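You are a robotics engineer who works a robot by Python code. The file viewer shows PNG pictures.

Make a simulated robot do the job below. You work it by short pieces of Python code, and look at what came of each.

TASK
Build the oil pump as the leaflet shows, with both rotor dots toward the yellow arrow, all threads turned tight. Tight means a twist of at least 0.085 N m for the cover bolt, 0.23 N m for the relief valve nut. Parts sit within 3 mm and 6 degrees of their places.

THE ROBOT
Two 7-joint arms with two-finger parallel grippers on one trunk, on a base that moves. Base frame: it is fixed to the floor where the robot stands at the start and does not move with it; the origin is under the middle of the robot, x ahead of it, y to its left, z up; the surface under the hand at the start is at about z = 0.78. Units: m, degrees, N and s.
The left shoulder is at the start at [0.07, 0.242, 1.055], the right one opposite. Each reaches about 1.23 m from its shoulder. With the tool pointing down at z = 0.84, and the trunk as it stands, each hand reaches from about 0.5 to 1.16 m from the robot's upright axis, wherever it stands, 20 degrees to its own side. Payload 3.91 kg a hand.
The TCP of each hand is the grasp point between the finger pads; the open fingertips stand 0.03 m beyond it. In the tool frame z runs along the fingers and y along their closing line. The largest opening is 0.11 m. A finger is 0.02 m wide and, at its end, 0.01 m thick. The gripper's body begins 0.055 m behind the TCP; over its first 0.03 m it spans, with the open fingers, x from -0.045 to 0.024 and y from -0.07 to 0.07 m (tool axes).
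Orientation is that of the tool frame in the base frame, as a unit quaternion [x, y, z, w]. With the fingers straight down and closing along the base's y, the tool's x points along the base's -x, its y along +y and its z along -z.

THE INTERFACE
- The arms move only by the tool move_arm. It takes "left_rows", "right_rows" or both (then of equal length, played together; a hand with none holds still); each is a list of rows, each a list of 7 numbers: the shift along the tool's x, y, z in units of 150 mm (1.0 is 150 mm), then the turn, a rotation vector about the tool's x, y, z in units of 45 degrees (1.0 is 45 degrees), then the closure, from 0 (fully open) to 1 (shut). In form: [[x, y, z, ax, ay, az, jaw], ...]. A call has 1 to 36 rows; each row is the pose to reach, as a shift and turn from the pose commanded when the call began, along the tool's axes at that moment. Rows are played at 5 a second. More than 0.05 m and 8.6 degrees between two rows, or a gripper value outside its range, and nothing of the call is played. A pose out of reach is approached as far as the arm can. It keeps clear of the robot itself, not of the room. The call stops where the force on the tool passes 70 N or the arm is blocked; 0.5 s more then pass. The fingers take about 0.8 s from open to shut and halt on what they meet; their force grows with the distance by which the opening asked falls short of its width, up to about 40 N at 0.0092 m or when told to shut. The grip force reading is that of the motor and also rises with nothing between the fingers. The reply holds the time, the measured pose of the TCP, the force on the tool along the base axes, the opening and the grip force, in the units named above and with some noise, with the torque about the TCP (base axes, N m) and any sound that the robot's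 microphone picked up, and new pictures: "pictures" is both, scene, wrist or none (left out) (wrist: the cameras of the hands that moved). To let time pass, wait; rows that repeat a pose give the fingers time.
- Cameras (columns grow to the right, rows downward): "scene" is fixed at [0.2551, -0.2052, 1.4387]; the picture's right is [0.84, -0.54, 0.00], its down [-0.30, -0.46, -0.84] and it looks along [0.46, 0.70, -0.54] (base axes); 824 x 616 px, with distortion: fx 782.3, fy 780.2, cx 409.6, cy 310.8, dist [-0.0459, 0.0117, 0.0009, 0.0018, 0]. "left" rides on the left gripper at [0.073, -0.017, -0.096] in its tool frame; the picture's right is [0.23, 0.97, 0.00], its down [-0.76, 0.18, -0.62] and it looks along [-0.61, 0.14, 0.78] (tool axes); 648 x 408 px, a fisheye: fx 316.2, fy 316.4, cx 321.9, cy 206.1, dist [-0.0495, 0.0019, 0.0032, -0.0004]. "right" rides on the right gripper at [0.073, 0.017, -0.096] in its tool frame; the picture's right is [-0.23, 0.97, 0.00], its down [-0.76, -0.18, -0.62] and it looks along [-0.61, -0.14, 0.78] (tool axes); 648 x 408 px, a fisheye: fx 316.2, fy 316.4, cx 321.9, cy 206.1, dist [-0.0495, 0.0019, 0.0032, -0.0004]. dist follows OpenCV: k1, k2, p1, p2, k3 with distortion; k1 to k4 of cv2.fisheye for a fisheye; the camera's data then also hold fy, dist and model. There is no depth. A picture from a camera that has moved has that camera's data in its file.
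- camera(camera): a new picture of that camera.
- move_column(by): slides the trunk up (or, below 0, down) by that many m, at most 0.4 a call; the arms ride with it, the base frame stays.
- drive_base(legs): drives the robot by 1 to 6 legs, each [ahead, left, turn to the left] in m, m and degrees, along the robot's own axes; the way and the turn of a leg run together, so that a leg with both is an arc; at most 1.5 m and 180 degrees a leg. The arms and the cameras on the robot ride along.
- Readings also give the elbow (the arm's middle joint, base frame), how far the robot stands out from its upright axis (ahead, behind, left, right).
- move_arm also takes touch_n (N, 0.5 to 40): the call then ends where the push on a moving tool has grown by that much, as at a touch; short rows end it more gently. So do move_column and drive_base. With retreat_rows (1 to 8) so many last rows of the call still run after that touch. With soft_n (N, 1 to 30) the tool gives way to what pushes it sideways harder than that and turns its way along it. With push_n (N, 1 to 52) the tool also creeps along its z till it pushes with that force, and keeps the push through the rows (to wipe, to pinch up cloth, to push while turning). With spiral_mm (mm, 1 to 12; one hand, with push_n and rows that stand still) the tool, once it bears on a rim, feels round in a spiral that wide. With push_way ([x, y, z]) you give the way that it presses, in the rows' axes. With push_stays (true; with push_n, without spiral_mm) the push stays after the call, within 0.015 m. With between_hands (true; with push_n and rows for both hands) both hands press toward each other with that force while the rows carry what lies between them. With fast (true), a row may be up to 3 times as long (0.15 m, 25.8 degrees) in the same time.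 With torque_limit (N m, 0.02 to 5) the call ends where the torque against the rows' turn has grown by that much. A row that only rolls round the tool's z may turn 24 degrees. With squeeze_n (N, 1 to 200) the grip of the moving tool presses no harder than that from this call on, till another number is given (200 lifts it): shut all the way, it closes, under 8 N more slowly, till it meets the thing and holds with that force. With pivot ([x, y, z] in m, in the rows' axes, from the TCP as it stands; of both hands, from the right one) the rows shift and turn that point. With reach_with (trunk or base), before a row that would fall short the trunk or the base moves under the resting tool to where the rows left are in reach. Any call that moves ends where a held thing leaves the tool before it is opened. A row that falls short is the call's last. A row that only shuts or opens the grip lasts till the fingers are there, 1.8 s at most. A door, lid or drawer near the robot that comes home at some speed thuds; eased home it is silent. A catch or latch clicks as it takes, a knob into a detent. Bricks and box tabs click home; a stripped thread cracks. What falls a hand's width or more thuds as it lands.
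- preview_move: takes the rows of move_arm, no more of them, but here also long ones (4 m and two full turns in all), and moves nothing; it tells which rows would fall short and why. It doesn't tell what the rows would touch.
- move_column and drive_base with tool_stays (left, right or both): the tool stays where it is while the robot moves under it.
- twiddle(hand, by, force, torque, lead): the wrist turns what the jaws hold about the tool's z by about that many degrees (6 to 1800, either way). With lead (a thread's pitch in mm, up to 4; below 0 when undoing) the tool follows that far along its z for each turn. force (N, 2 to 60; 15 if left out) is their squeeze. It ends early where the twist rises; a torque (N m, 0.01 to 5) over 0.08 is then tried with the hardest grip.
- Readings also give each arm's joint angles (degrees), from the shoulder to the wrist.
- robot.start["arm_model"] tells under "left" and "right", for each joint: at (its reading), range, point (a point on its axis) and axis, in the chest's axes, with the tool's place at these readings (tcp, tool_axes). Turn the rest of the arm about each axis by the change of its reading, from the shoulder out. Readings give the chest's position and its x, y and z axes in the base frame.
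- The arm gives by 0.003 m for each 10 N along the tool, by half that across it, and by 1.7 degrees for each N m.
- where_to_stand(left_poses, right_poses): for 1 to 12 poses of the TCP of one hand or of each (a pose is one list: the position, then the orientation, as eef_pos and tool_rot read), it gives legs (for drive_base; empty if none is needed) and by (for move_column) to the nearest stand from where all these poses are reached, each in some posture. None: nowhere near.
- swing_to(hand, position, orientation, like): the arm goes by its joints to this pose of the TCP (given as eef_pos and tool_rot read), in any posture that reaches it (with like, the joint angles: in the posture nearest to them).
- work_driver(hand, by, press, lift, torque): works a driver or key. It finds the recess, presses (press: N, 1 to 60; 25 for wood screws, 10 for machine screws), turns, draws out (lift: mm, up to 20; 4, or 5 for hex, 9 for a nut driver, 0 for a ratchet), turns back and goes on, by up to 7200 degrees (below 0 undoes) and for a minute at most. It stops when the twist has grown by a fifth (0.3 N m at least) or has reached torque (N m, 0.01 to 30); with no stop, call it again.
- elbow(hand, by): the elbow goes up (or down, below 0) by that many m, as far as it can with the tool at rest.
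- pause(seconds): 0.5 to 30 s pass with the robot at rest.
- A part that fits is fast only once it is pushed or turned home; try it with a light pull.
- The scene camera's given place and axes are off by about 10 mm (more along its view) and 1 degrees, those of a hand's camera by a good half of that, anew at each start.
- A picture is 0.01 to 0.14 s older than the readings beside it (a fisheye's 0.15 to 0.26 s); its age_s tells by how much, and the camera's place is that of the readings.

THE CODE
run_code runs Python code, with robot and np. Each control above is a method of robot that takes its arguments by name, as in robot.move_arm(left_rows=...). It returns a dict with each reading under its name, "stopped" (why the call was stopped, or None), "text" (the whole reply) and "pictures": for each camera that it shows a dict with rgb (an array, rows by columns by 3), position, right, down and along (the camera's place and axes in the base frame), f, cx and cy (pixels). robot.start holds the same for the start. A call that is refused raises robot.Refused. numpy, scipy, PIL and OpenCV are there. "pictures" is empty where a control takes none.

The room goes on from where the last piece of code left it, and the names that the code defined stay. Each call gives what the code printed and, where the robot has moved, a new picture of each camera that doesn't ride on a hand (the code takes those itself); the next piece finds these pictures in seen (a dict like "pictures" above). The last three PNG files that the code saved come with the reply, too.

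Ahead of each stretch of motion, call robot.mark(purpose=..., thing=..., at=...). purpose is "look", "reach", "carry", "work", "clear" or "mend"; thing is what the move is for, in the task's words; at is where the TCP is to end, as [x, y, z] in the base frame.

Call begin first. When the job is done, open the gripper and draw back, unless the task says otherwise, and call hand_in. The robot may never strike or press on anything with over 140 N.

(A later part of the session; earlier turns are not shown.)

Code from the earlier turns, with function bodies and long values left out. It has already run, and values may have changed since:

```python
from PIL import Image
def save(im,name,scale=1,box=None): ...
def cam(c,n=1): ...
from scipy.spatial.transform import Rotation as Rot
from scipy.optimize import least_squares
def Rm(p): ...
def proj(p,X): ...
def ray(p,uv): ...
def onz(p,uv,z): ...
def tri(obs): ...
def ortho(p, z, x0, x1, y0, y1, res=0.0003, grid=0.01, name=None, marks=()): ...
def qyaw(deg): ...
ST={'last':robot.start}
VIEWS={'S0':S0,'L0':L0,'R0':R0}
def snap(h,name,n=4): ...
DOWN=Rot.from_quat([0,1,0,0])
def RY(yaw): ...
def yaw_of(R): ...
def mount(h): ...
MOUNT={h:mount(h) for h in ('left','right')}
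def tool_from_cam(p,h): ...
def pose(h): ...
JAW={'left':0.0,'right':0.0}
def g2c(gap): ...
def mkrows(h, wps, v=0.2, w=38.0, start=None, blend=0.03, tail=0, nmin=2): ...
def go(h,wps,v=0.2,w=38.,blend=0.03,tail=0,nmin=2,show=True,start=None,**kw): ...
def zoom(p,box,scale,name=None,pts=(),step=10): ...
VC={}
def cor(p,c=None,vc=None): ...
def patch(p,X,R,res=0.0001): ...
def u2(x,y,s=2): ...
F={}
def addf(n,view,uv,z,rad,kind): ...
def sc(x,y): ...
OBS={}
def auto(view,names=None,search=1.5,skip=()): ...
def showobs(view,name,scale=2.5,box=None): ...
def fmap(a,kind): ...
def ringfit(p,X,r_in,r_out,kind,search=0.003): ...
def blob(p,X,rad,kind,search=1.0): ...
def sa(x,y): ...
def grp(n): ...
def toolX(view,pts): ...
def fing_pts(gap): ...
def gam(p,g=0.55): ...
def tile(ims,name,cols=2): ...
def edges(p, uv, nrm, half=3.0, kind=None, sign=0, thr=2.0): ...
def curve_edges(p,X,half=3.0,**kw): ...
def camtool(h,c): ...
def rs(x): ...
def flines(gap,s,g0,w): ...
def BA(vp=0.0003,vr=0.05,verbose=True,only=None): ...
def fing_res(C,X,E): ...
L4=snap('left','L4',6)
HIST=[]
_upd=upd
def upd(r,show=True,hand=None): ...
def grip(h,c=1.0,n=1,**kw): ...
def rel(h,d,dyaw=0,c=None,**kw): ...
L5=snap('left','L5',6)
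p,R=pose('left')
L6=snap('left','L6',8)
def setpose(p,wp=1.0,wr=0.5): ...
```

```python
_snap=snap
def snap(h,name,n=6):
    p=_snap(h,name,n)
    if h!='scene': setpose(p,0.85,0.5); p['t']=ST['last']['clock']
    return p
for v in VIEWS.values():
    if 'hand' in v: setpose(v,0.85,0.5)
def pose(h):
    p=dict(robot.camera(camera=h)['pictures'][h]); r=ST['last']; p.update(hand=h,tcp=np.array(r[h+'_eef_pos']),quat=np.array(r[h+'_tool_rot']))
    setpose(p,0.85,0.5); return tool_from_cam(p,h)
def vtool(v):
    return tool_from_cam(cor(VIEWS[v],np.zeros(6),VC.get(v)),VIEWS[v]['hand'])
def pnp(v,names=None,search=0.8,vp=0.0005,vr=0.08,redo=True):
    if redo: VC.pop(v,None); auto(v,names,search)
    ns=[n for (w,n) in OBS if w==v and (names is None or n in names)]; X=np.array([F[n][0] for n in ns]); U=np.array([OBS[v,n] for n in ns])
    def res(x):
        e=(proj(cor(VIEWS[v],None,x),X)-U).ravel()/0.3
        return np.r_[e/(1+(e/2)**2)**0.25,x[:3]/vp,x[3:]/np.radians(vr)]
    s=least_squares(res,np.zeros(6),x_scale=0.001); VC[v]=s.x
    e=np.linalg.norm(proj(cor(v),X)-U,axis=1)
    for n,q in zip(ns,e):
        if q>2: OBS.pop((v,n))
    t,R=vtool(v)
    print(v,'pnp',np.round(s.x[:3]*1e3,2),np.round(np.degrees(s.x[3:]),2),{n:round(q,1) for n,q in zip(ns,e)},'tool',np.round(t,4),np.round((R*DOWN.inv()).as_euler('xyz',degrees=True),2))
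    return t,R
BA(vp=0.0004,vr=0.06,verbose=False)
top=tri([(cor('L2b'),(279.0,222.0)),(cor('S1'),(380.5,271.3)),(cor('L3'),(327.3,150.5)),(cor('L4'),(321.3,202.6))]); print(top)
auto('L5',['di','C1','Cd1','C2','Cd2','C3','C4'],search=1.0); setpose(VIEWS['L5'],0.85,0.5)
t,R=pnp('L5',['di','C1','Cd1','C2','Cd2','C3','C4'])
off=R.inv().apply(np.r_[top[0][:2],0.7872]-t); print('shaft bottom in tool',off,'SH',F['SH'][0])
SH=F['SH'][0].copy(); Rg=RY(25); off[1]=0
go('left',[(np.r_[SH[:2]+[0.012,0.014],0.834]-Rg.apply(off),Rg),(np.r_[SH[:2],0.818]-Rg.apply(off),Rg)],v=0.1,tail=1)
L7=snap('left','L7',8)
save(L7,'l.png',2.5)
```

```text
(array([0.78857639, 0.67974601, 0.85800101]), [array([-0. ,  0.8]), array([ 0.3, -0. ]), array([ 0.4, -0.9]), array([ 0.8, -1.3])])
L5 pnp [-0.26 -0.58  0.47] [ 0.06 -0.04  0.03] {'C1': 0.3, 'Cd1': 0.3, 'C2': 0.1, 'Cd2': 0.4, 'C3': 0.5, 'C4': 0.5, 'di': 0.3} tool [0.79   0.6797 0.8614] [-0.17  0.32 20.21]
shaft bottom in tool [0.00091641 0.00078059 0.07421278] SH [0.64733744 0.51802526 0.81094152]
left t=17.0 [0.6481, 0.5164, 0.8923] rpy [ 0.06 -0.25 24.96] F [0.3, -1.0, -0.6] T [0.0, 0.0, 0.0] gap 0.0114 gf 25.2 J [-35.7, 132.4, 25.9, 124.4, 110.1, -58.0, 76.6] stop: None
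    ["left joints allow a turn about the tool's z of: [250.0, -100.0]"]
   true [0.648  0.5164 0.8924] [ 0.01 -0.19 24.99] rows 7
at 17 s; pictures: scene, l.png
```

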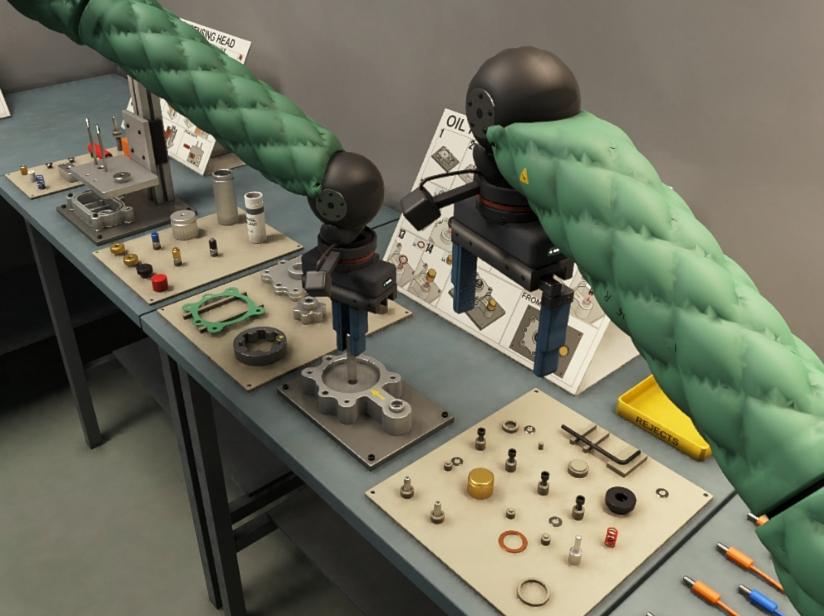

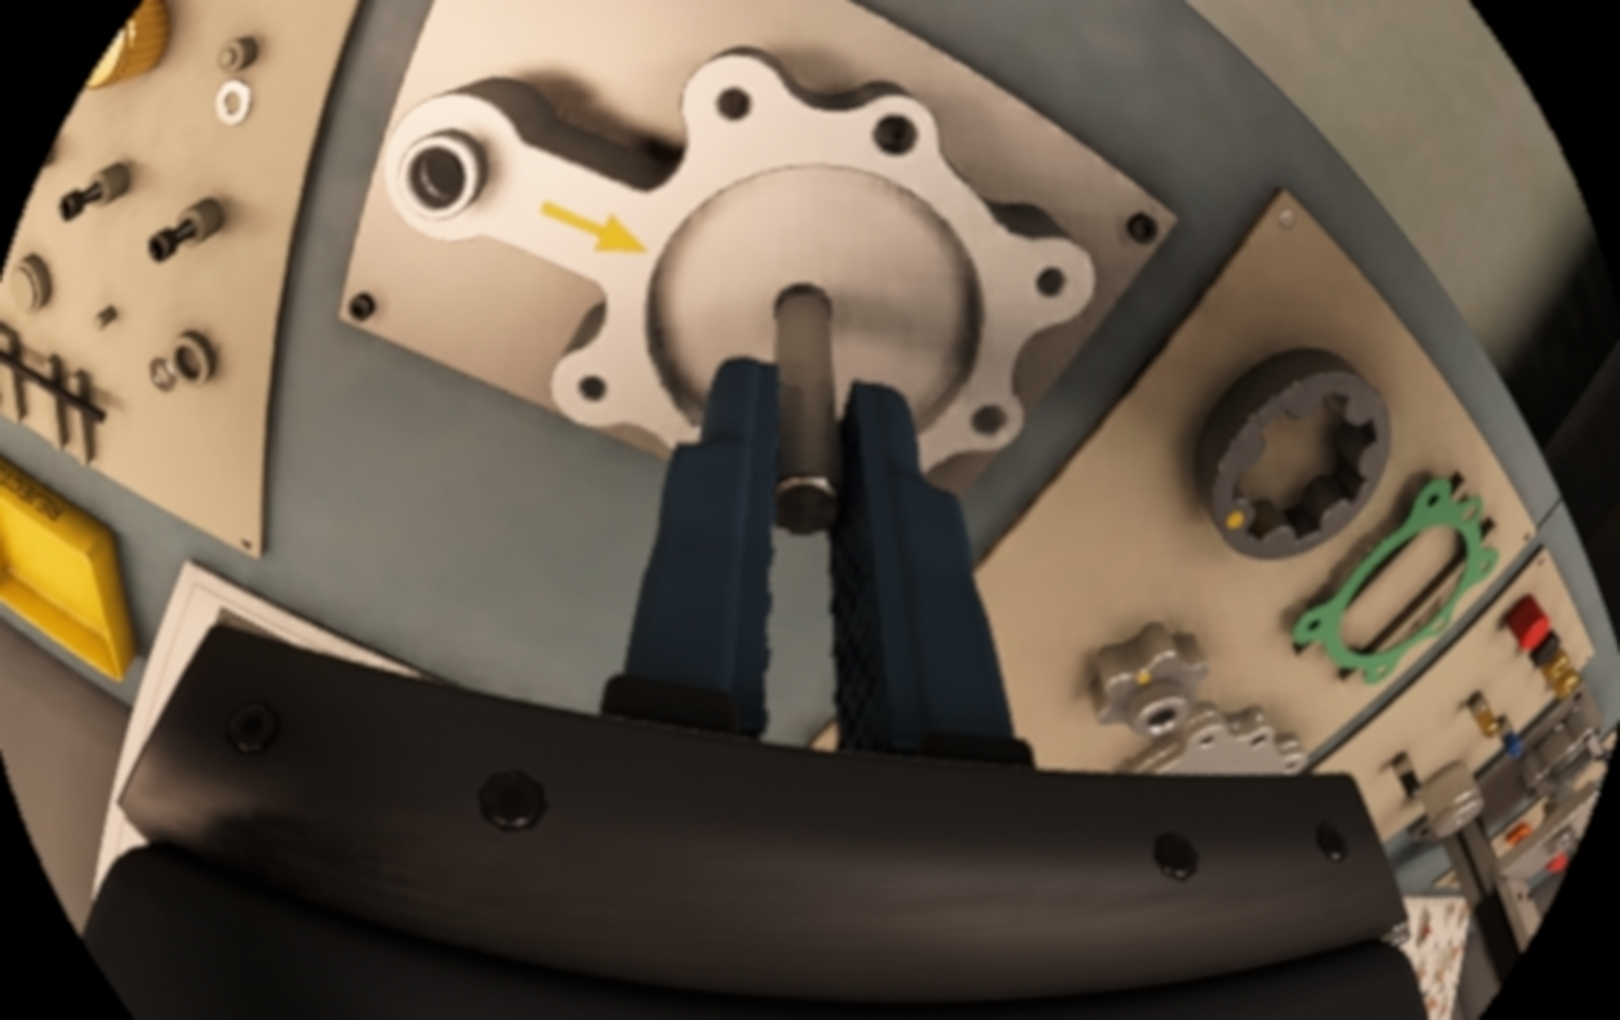

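```python
auto('L7',['H1','D1','H2','D2','H4','Pb','Pd','do','di','G1','G4','U3','W1','W2'],search=0.8)
BA(vp=0.0004,vr=0.06,only=['L7','L6'])
def circ(c,z,r,a0=0,a1=360,n=48):
    a=np.radians(np.linspace(a0,a1,n,endpoint=(a1-a0)<360)); return np.c_[c[0]+r*np.cos(a),c[1]+r*np.sin(a),np.full(n,z)]
def circ_edges(v,c,z,r,a0=0,a1=360,n=48,half=2.5,kind=None,sign=0,thr=2.0):
    p=cor(v) if isinstance(v,str) else v; X=circ(c,z,r,a0,a1,n); uv=proj(p,X); u2_=proj(p,circ(c,z,r+1e-4,a0,a1,n))-uv
    t=np.gradient(uv,axis=0); t/=np.linalg.norm(t,axis=1)[:,None]; nr=np.c_[t[:,1],-t[:,0]]; nr*=np.sign((nr*u2_).sum(1))[:,None]
    e,ok,g=edges(p,uv,nr,half,kind,sign,thr); return e[ok]
def fitcirc(specs,c,z,r,fitz=False,fitr=True,half=2.5,it=2,**kw):
    # specs: [(view,a0,a1)]
    x=np.r_[c[:2],z,r]
    for k in range(it):
        E=[(cor(v) if isinstance(v,str) else v,circ_edges(v,x,x[2],x[3],a0,a1,max(8,int((a1-a0)/6)),half if k==0 else 1.5,**kw)) for v,a0,a1 in specs]
        def res(y):
            return np.r_[np.concatenate([(np.linalg.norm(np.atleast_2d(onz(p,e,y[2]))[:,:2]-y[:2],axis=1)-y[3])/0.00015 for p,e in E if len(e)]),(y[2]-z)/(1 if fitz else 1e-6),(y[3]-r)/(1 if fitr else 1e-6)]
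        s=least_squares(res,x,loss='soft_l1',x_scale=0.001); x=s.x
    print('circle',np.round(x,5),'n',len(s.fun)-2,'mad mm %.3f'%(np.median(np.abs(s.fun[:-2]))*0.15))
    return x,E
zH=F['H1'][0][2]; Cc=np.mean([F[n][0] for n in('H1','H2','H3','H4')],axis=0); print('bolt centre',Cc,{n:np.round(F[n][0],4) for n in('H1','H2','H3','H4','D1','D2','SH')})
for n in('H1','H2','H3','H4','D1','D2','SH'):
    d=F[n][0]-Cc; print(n,round(np.hypot(*d[:2])*1e3,2),round(np.degrees(np.arctan2(d[1],d[0])),2))
pk,E=fitcirc([('L7',60,320),('L6',-20,100),('S1',0,360)],Cc,zH,0.0365,fitz=True,half=3)
t,R=vtool('L7'); print('tool',t)
p=cor('L7'); tip=t+R.apply(off)
pts=np.r_[proj(p,circ(tip,tip[2]+0.001,0.006,110,290,12)),proj(p,circ(F['SH'][0],F['SH'][0][2],0.007,110,290,12)),E[0][1]]
zoom(gam(L7,0.8),(250,55,410,220),8,'a.png',pts);
```

```text
cost 63.1 n 174 {'g0': 2.87, 'w': 9.77}
scene [10.04 -0.65  0.03] [ 0.62  0.03 -0.68] sd [1.37 1.42 1.11] [0.07 0.07 0.07]
left [-0.07 -1.57  5.86] [0.56 0.09 0.4 ] sd [0.18 0.25 0.75] [0.07 0.06 0.06]
right [ 1.06  0.75 -1.73] [-0.4   0.27 -0.05] sd [0.34 0.41 0.76] [0.12 0.09 0.07]
L6 15 rms 0.13 [] (array([ 0.88, -0.27,  0.38]), array([ 0.06, -0.08, -0.02]))
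L7 14 rms 0.17 [] (array([-0.58,  0.91, -0.01]), array([0.02, 0.01, 0.03]))
{'C': 0.8008, 'G': 0.795, 'H': 0.8193, 'P': 0.7917, 'SH': 0.8102, 'T': 0.7863, 'W': 0.7872, 'cu': 0.7863, 'di': 0.804, 'do': 0.8042}
extra [array([ 0.5, -1.3, -0.1, -0.4,  0.4,  0.1, -0.4,  0.2, -0.1,  0.7, -0.3, -1. ,  0. ,  0.5, -0.7,  0.3, -0.1,  0.1,  0.4, -0.1,  0.5, -0.1, -0.4, -0.3,  0.2,
        0.2,  0.3,  0.2, -0. ,  0.2])]
bolt centre [0.64749013 0.52109422 0.81931769] {'H1': array([0.6163, 0.4757, 0.8193]), 'H2': array([0.6038, 0.5546, 0.8193]), 'H3': array([0.6787, 0.5665, 0.8193]), 'H4': array([0.6912, 0.4875, 0.8193]), 'D1': array([0.6014, 0.5057, 0.8193]), 'D2': array([0.6398, 0.5694, 0.8193]), 'SH': array([0.648 , 0.5178, 0.8102])}
H1 55.12 -124.52
H2 55.09 142.48
H3 55.1 55.54
H4 55.14 -37.5
D1 48.62 -161.49
D2 48.94 99.1
SH 3.29 -81.68
circle [0.64738 0.52085 0.81936 0.03829] n 96 mad mm 0.287
tool [0.64740612 0.51740777 0.89237931]
at 17 s; pictures: a.png
```

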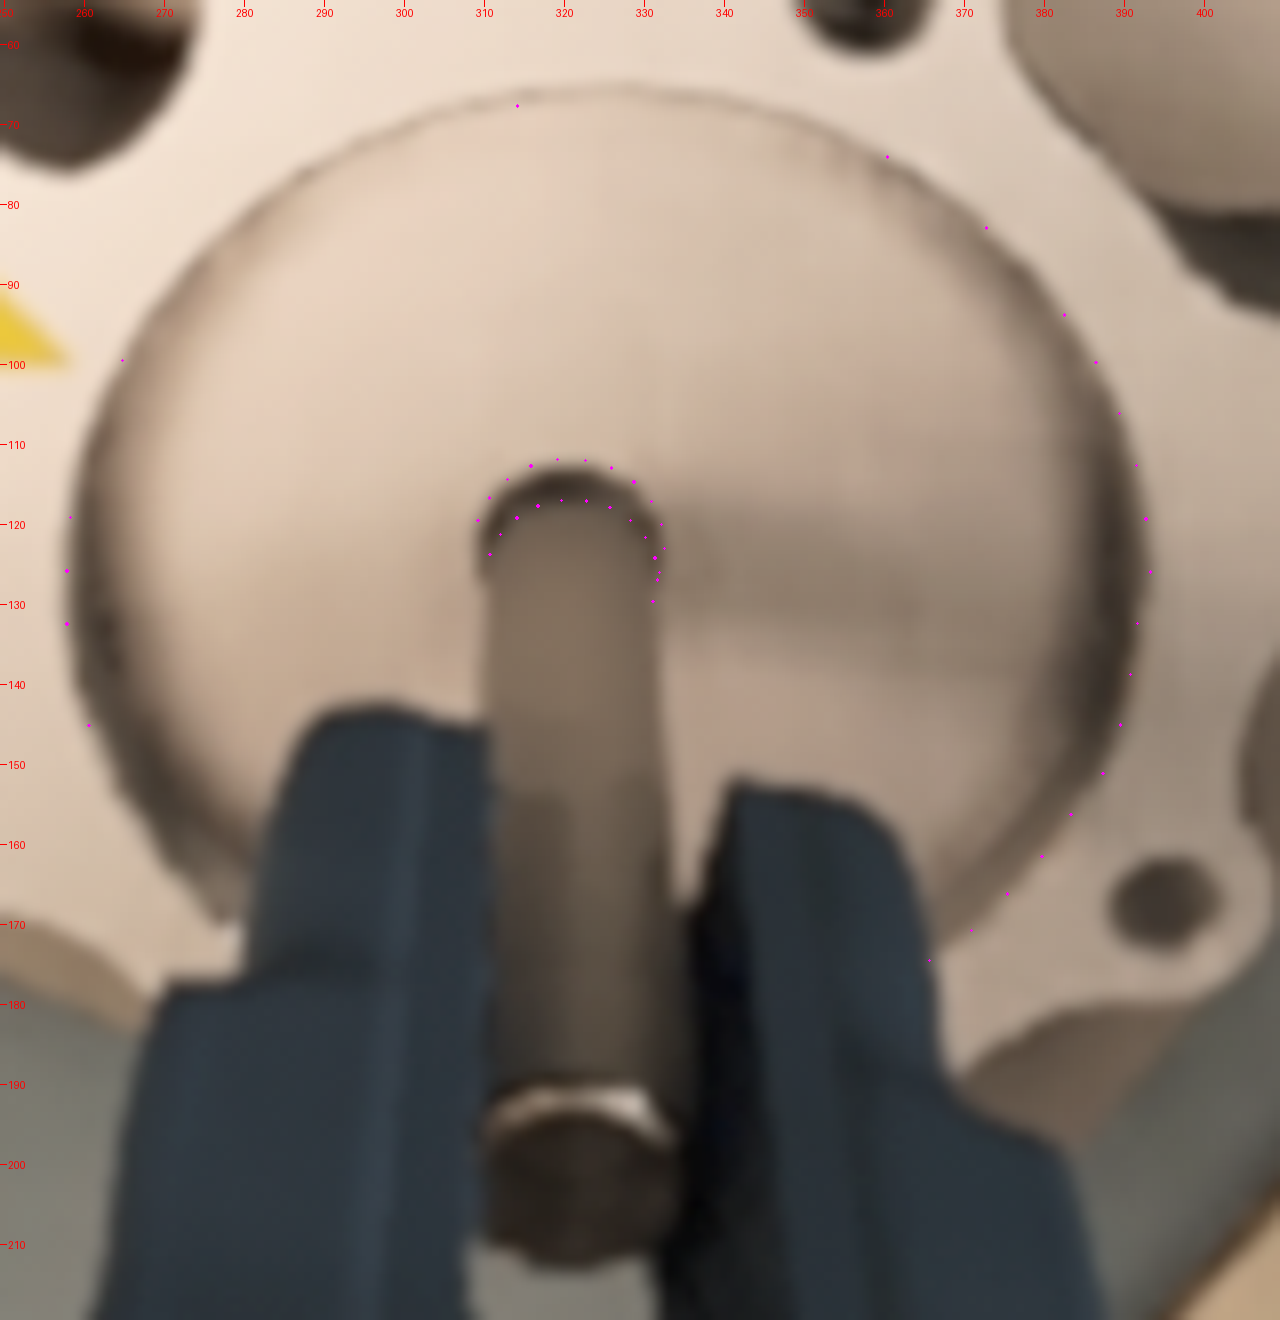

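```python
robot.mark(purpose='work',thing='pump shaft',at=[0.6483,0.518,0.862])
p,R=pose('left'); d=np.array([0.0009,0.0005,0])
go('left',[(p+d+[0,0,-0.004],RY(25)),(p+d+[0,0,-0.040],RY(25))],v=0.03,touch_n=8,blend=0.001)
print('tip z',pose('left')[0][2]-0.0745)
```

```text
left t=18.9 [0.6486, 0.5193, 0.8707] rpy [-0.22  0.05 24.96] F [1.0, -2.3, -1.3] T [-0.14, -0.04, 0.02] gap 0.0114 gf 25.6 J [-37.7, 132.5, 25.2, 124.3, 108.6, -56.1, 77.0] stop: stopped in row 6 (left hand): the force on the tool changed by as much as was asked; the commanded pose now lies on the row's line, as far along as the tool got
    ["left joints allow a turn about the tool's z of: [250.0, -100.0]", "stopped in row 6 (left hand): the force on the tool changed by as much as was asked; the commanded pose now lies on the row's line, as far along as the tool got"]
   true [0.6486 0.5196 0.8705] [-0.22  0.07 24.99] rows 9
tip z 0.7960099255476334
at 19 s; pictures: scene
```

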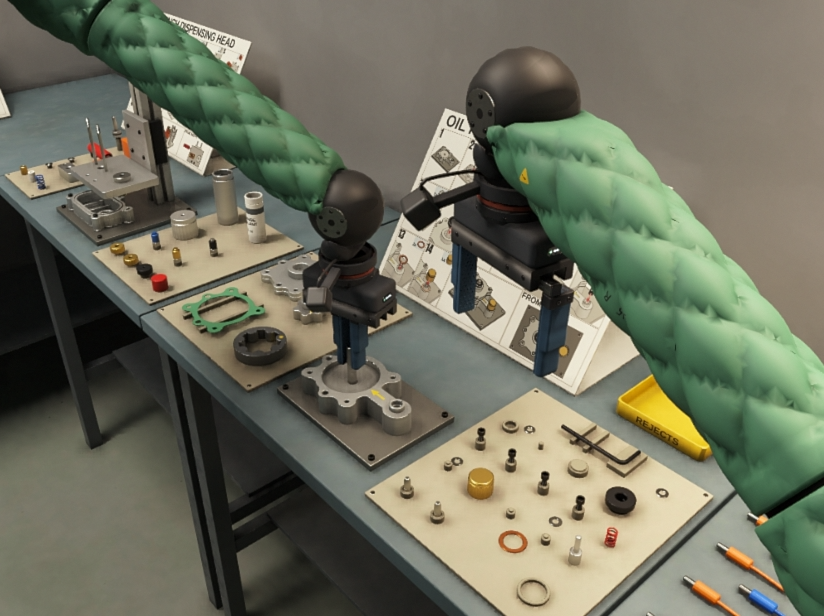

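```python
L8=snap('left','L8',6); pnp('L8',['H1','D1','H2','D2','H4','Pb','Pd','do','W1','W2'])
r=upd(robot.move_arm(left_rows=[[0,0,0,0,0,0,1]]*5,push_n=14),True,'left')
L9=snap('left','L9',6); pnp('L9',['H1','D1','H2','D2','H4','Pb','Pd','do','W1','W2'])
tile([zoom(gam(v,0.8),(270,90,380,230),7) for v in(L8,L9)],'a.png')
```

```text
L8 pnp [ 0.03 -0.52 -1.02] [-0.03  0.06 -0.03] {'H1': 0.1, 'D1': 0.3, 'H2': 0.3, 'D2': 0.4, 'H4': 0.3, 'Pb': 0.3, 'Pd': 0.2, 'do': 0.2, 'W1': 0.9, 'W2': 0.3} tool [0.6485 0.519  0.8694] [-0.22  0.14 24.96]
left t=20.1 [0.6489, 0.5194, 0.8705] rpy [-0.14 -0.09 24.96] F [0.3, -1.1, 13.2] T [-0.08, 0.04, -0.01] gap 0.0114 gf 25.5 J [-37.8, 132.6, 25.2, 124.1, 108.5, -56.0, 77.0] stop: None
    ["left joints allow a turn about the tool's z of: [250.0, -100.0]"]
L9 pnp [-0.09 -0.37 -0.92] [-0.08  0.04 -0.02] {'H1': 0.2, 'D1': 0.2, 'H2': 0.0, 'D2': 0.2, 'H4': 0.2, 'Pb': 0.2, 'Pd': 0.1, 'do': 0.3, 'W1': 1.1, 'W2': 0.2} tool [0.6487 0.5192 0.8693] [-0.2   0.03 24.96]
at 20 s; pictures: scene, a.png
```

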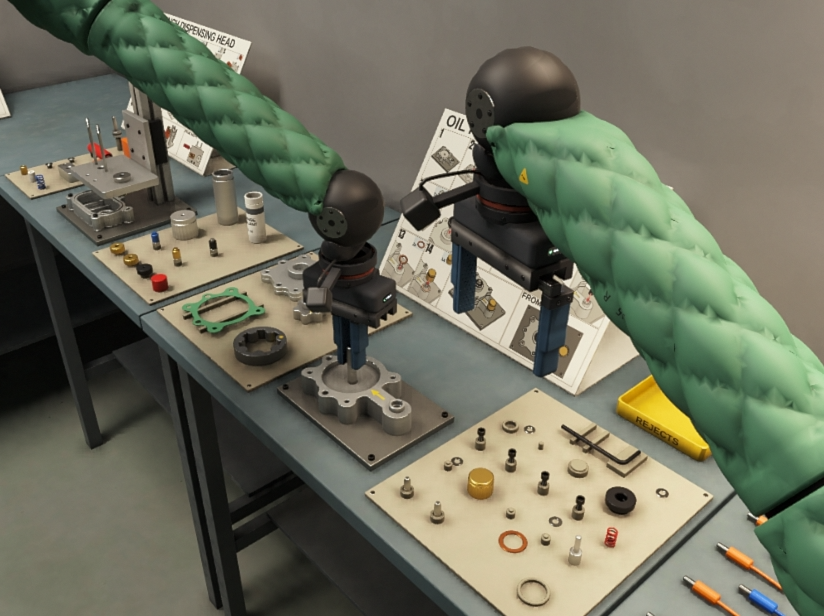

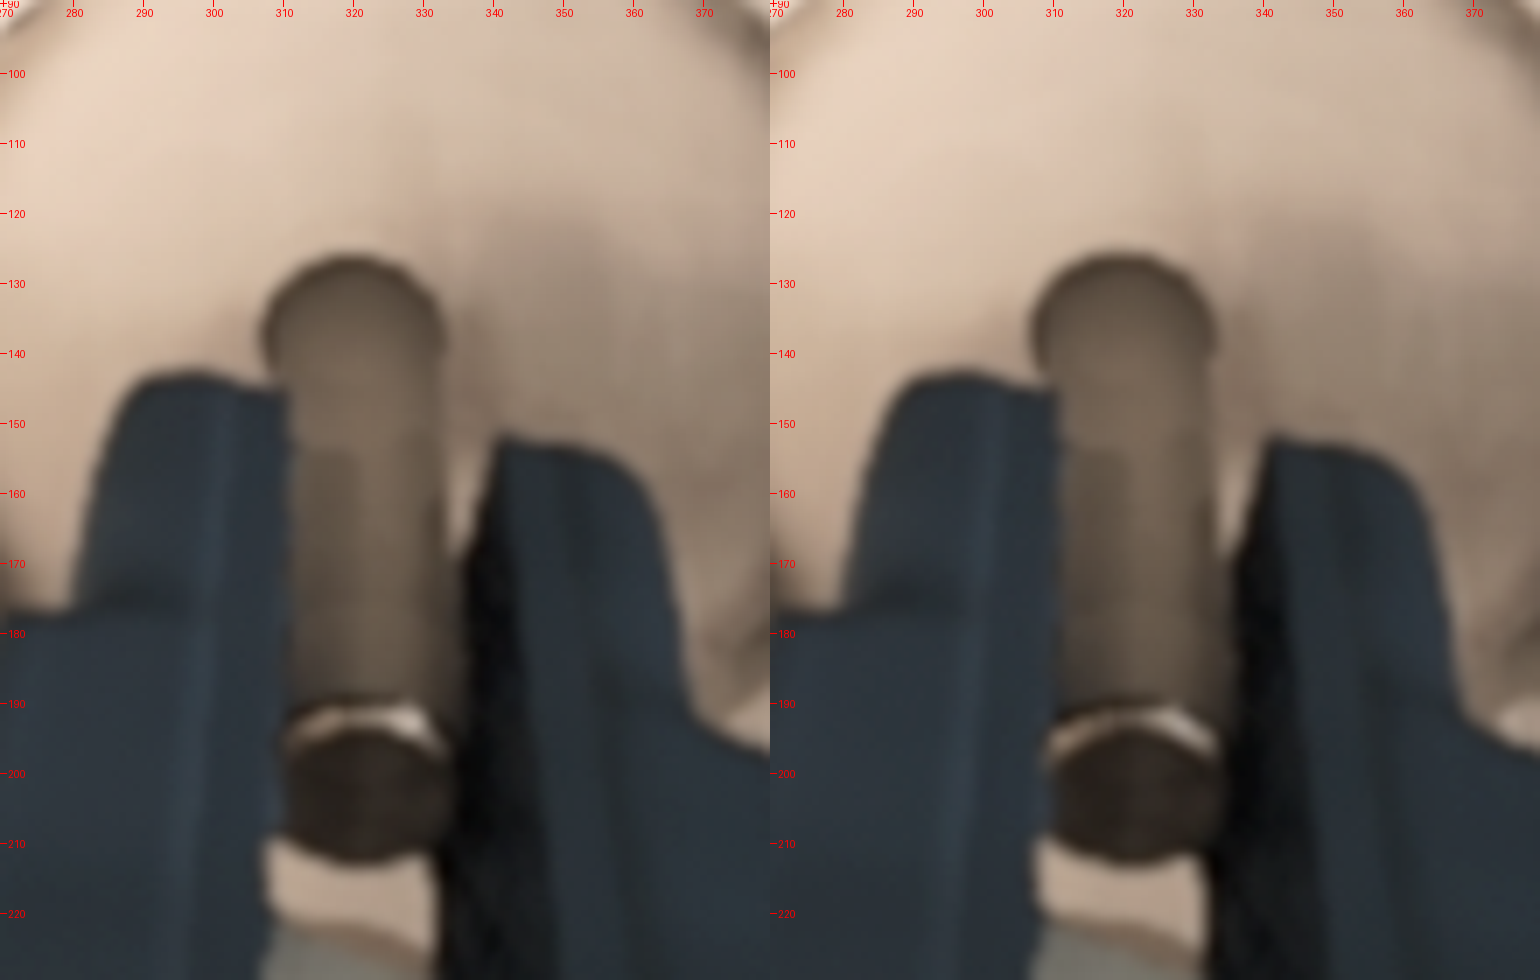

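```python
zo=F['do'][0][2]
c0=onz(cor('L1'),u2(582,176),zo)
OR,E=fitcirc([('L1',0,360),('L0',0,360),('L2b',-60,70),('L6',90,240),('S1',-30,140)],c0,zo,0.037,half=3)
print('dot',F['do'][0],np.degrees(np.arctan2(*(F['do'][0]-OR[:3])[1::-1])),np.hypot(*(F['do'][0]-OR[:3])[:2]))
ims=[Image.fromarray(ortho(gam(cor(v),0.8),zo,OR[0]-0.05,OR[0]+0.05,OR[1]-0.05,OR[1]+0.05,0.0002,0.02,None,[(OR[0],OR[1],OR[3]),(OR[0],OR[1],0.0005)])) for v in('L1','L6','L7')]
zi=F['di'][0][2]; c1=onz(cor('L3'),u2(1178,90,2.5),zi); print(c1,F['di'][0])
ims+=[Image.fromarray(ortho(gam(cor(v),0.8),zi,c1[0]-0.05,c1[0]+0.05,c1[1]-0.05,c1[1]+0.05,0.0002,0.02,None,[(c1[0],c1[1],0.0005)])) for v in('L2b','L3','L6')]
tile(ims,'a.png',3)
```

```text
circle [0.58543 0.67987 0.80421 0.03734] n 187 mad mm 0.380
dot [0.61551215 0.67203256 0.80420555] -14.598403945290396 0.031085921237461966
[0.68852449 0.72414459 0.80395467] [0.68325776 0.71075569 0.80395467]
at 20 s; pictures: a.png
```

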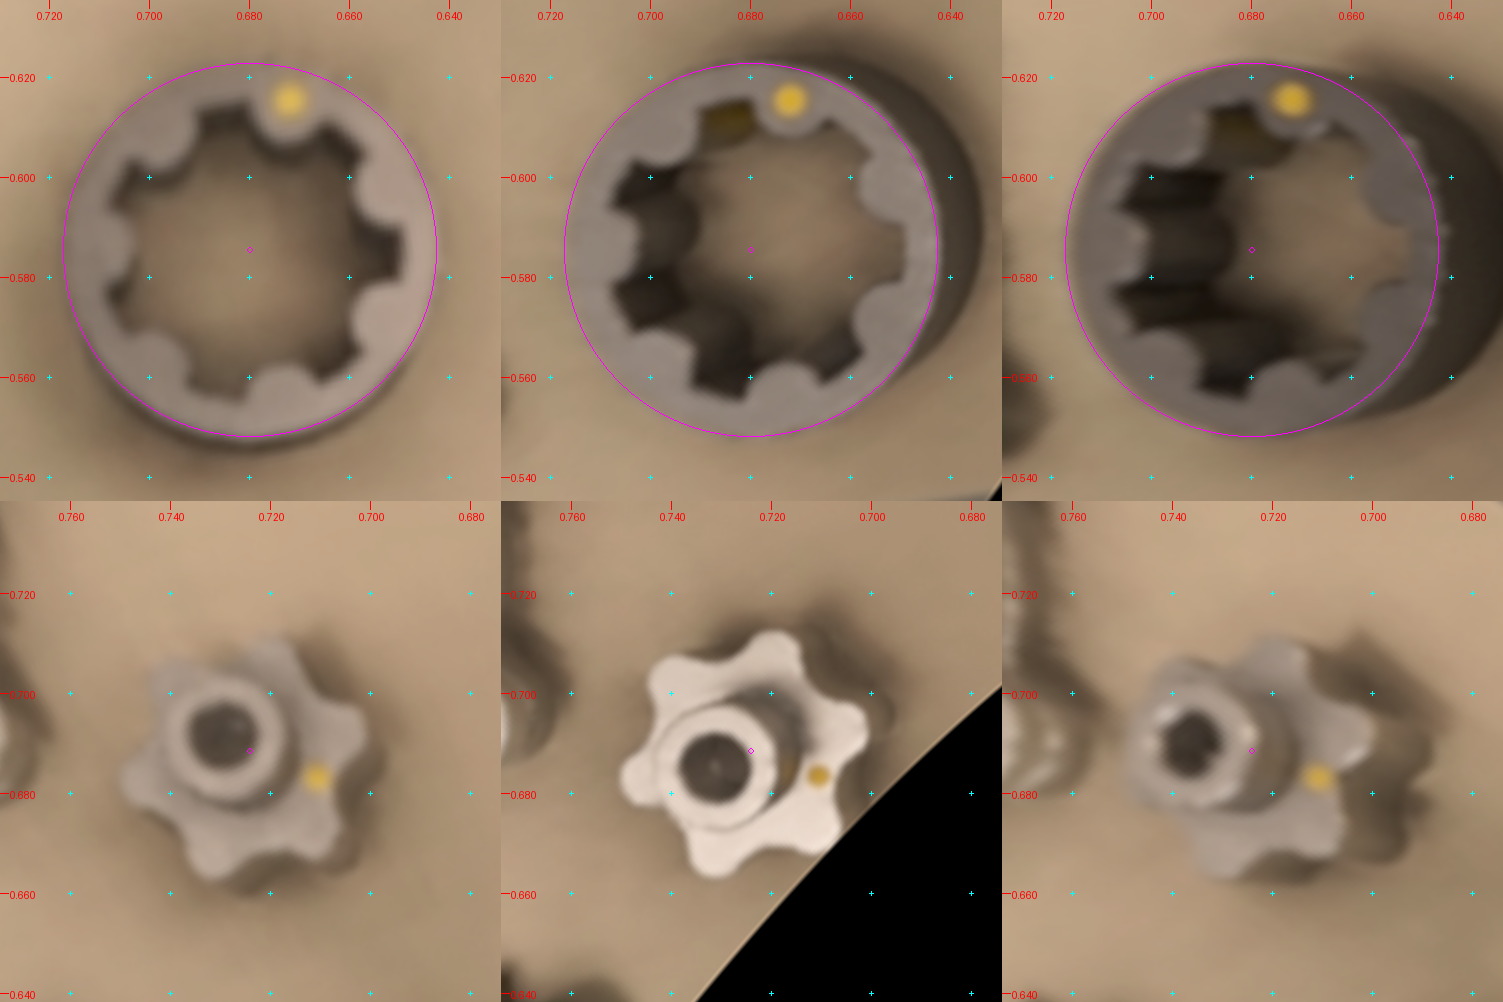

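```python
robot.mark(purpose='clear',thing='pump shaft',at=[0.6487,0.519,0.905])
grip('left',g2c(0.032))
robot.mark(purpose='reach',thing='outer rotor',at=[0.585,0.680,0.827])
p,R=pose('left')
go('left',[(p+[0,0,0.048],R,g2c(0.045)),([0.595,0.655,0.90],55,g2c(0.098)),([0.585,0.680,0.862],60,g2c(0.098))],v=0.16,blend=0.012,tail=1)
L10=snap('left','L10',8); S2=snap('scene','S2',8)
save(L10,'l.png',2.5)
```

```text
left t=21.5 [0.6497, 0.5198, 0.8701] rpy [-0.09  0.14 24.96] F [-0.4, -0.4, 0.8] T [-0.03, -0.02, -0.03] gap 0.0324 gf 0.1 J [-37.7, 132.7, 25.3, 124.1, 108.8, -56.2, 76.9] stop: None
    ["left joints allow a turn about the tool's z of: [250.0, -100.0]"]
left t=23.9 [0.5834, 0.6809, 0.8569] rpy [-0.26  0.02 60.26] F [0.2, -0.2, -0.5] T [-0.03, -0.03, 0.0] gap 0.0978 gf 0.1 J [-17.1, 117.4, 1.9, 126.3, 102.4, -61.2, 98.3] stop: None
    ["left joints allow a turn about the tool's z of: [270.0, -90.0]"]
   true [0.5835 0.6809 0.8566] [-0.3   0.05 60.23] rows 11
at 24 s; pictures: scene, l.png
```

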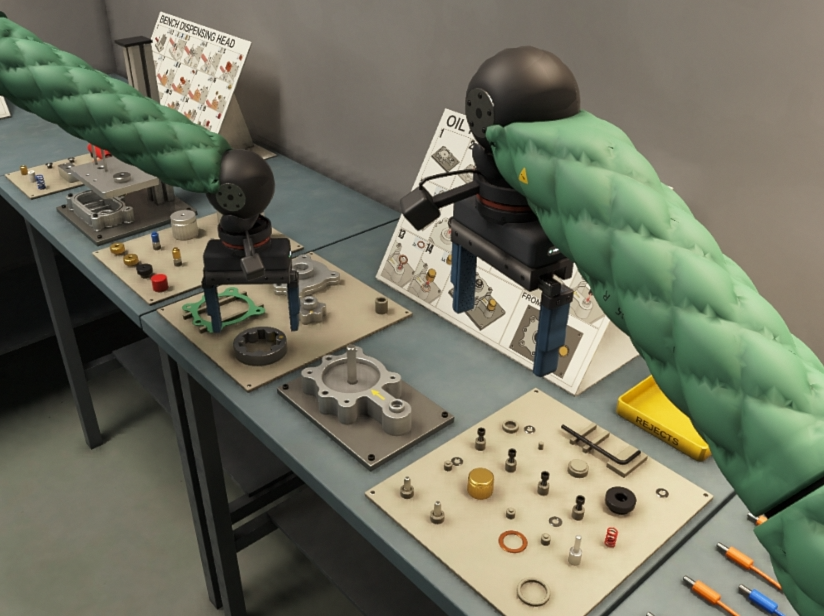

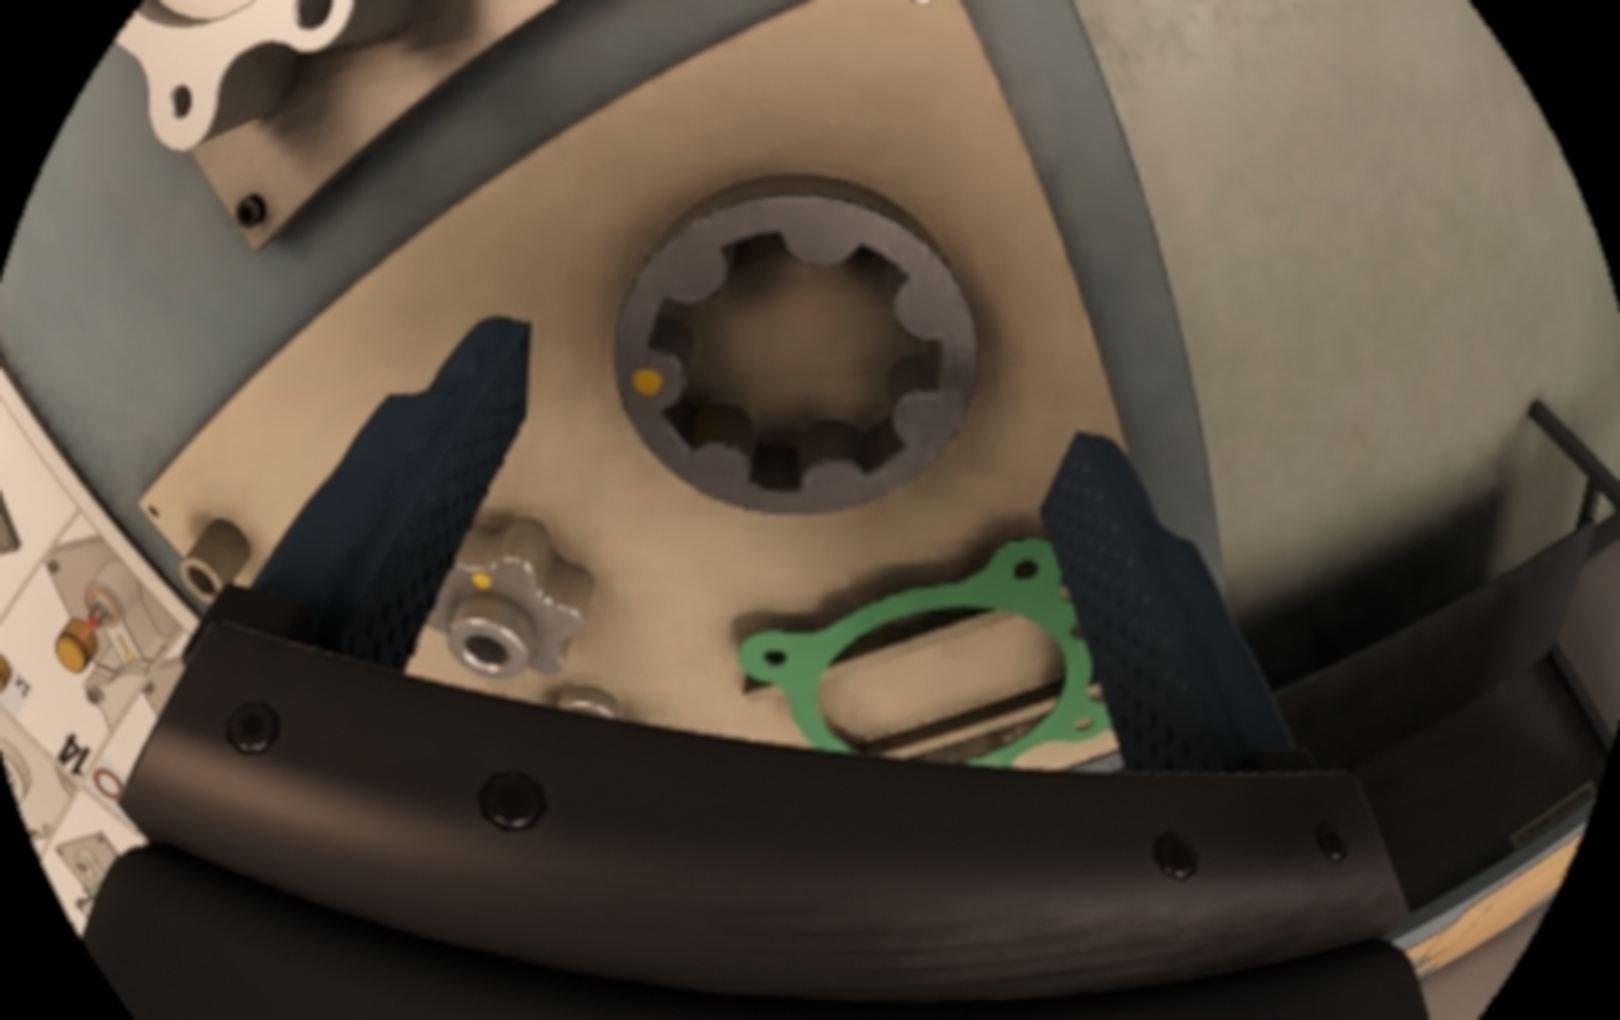

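```python
auto('L10',['do','di','G1','G4','H3','Pc','T3'],search=0.8)
auto('L8',['H1','D1','H2','D2','H4','Pb','Pd','do','W2'],search=0.8); OBS.pop(('L8','W1'),None)
for k in [k for k in OBS if k[0]=='L9']: OBS.pop(k)
BA(vp=0.0006,vr=0.06,only=['L10','L8','L7','L6','L4'])
zo=F['do'][0][2]
OR,E=fitcirc([('L10',-50,170)],OR,zo,0.0374,half=3)
OR2,E=fitcirc([('L10',-50,170),('L6',90,240),('L7',100,200)],OR,zo,0.0374,half=3)
print('dot',F['do'][0],np.degrees(np.arctan2(*(F['do'][0]-OR[:3])[1::-1])),np.hypot(*(F['do'][0]-OR[:3])[:2]))
ortho(gam(cor('L10'),0.7),zo,OR[0]-0.05,OR[0]+0.05,OR[1]-0.05,OR[1]+0.05,0.0001,0.02,'a.png',[(OR[0],OR[1],OR[3]),(OR[0],OR[1],0.0005)]);
print(vtool('L10')[0])
```

```text
cost 139.8 n 190 {'g0': 3.48, 'w': 9.9}
scene [ 7.39 -1.18 -0.77] [ 0.64  0.15 -0.67] sd [1.42 1.44 1.21] [0.07 0.07 0.07]
left [ 0.21 -1.8   4.78] [ 0.43 -0.01  0.48] sd [0.19 0.25 0.73] [0.07 0.06 0.06]
right [ 1.08  0.9  -2.76] [-0.37  0.26 -0.01] sd [0.36 0.41 0.74] [0.12 0.1  0.07]
L10 7 rms 3.20 [('G1', 0.7), ('H3', 1.6), ('Pc', 1.5), ('T3', 8.1)] (array([-0.19, -2.31,  0.49]), array([ 0.02,  0.03, -0.15]))
L4 6 rms 0.17 [] (array([0.25, 0.44, 0.56]), array([ 0.01,  0.01, -0.02]))
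L6 15 rms 0.14 [] (array([1.03, 0.21, 0.5 ]), array([ 0.03, -0.06,  0.03]))
L7 14 rms 0.16 [] (array([-0.64,  1.64,  0.03]), array([-0.03, -0.  ,  0.05]))
L8 9 rms 0.16 [] (array([-0.01,  0.01, -1.14]), array([ 0.01,  0.03, -0.  ]))
{'C': 0.802, 'G': 0.7959, 'H': 0.8203, 'P': 0.7926, 'SH': 0.8113, 'T': 0.7875, 'W': 0.7882, 'cu': 0.7872, 'di': 0.8051, 'do': 0.8053}
extra [array([ 0.5, -0.9,  0.1, -0.1,  0.1, -0.2, -0.7,  0.1, -0.4,  1. , -0.4, -0.8, -0.1,  0.3, -0.8,  0.3,  0. ,  0.2,  0.8,  0.1,  0.2, -0.2, -0.6, -0.2, -0.6,
        0.3,  0.6,  0.3,  0.3,  0.3])]
circle [0.58529 0.67917 0.8053  0.03766] n 33 mad mm 0.081
circle [0.58547 0.67956 0.8053  0.03734] n 77 mad mm 0.301
dot [0.61540612 0.67222484 0.80529557] -12.982035886802198 0.030909574675545302
[0.58342315 0.67861399 0.85715631]
at 24 s; pictures: a.png
```

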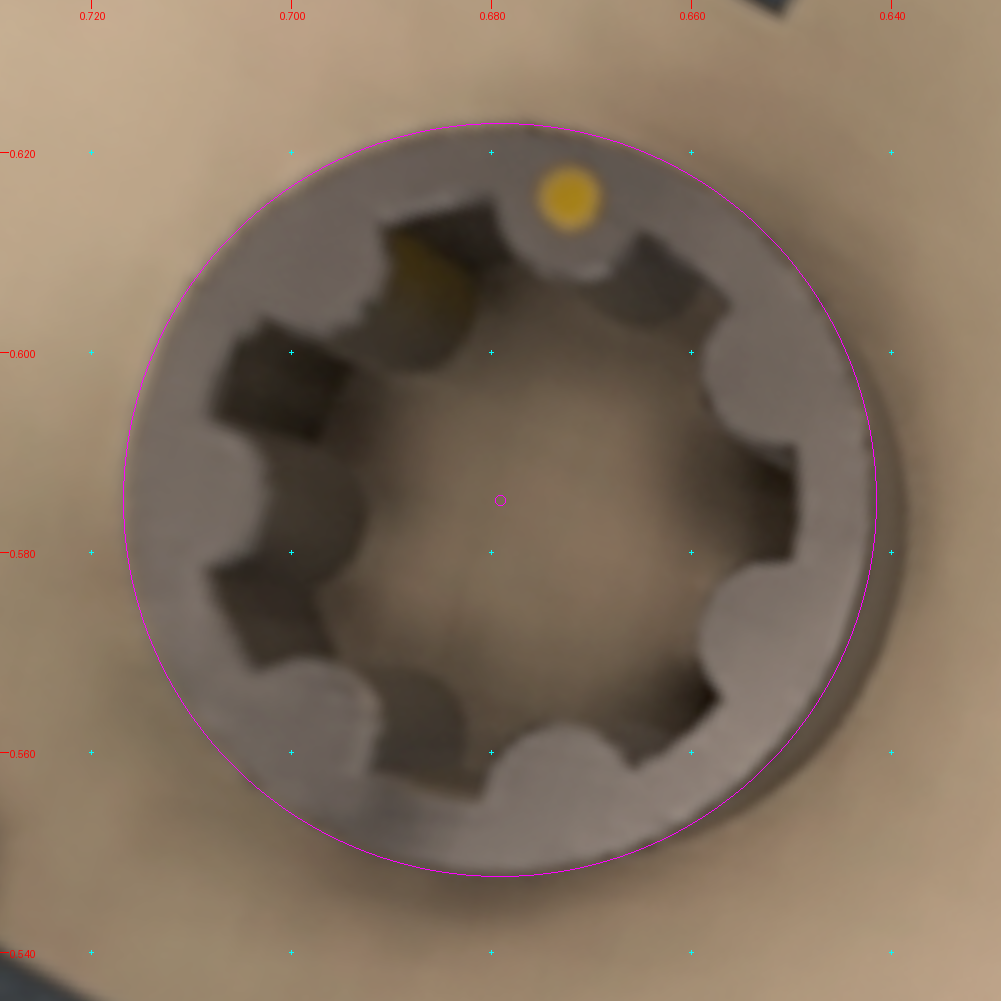

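```python
def settle(h,s=0.5):
    r=upd(robot.pause(seconds=s),False); p,R=pose(h)
    print('settled',h,np.round(p,4),np.round((R*DOWN.inv()).as_euler('xyz',degrees=True),2),'F',r[h+'_ft_force'],'T',r[h+'_ft_torque'],'gap',r[h+'_finger_gap'],r[h+'_finger_force']); return r
settle('left')
L11=snap('left','L11',8)
for k in [k for k in OBS if k[0]=='L10']: OBS.pop(k)
auto('L11',['do','di','G1','G4','H3','Pc'],search=0.8)
VPS={}
import inspect
showobs('L11','a.png')
pnp('L11',['do','di','G1','G4','H3','Pc'],vp=0.002,vr=0.2)
pnp('L10',['do','di','G1','G4','H3','Pc'],vp=0.002,vr=0.2)
```

```text
settled left [0.5836 0.6807 0.8567] [-0.28  0.03 60.22] F [0.0, -0.2, 0.1] T [-0.02, 0.04, 0.06] gap 0.0978 0.1
L11 pnp [-0.86  0.01 -0.56] [-0.07  0.08 -0.04] {'do': 0.2, 'di': 0.3, 'G1': 0.2, 'G4': 0.2, 'H3': 0.0, 'Pc': 0.2} tool [0.5826 0.6806 0.856 ] [-0.24  0.14 60.18]
L10 pnp [-0.65 -2.38  1.01] [ 0.03  0.09 -0.42] {'do': 0.2, 'di': 0.1, 'G1': 0.1, 'G4': 0.0, 'H3': 0.1, 'Pc': 0.3} tool [0.5832 0.6785 0.8577] [-0.21  0.07 59.81]
at 24 s; pictures: scene, a.png
```

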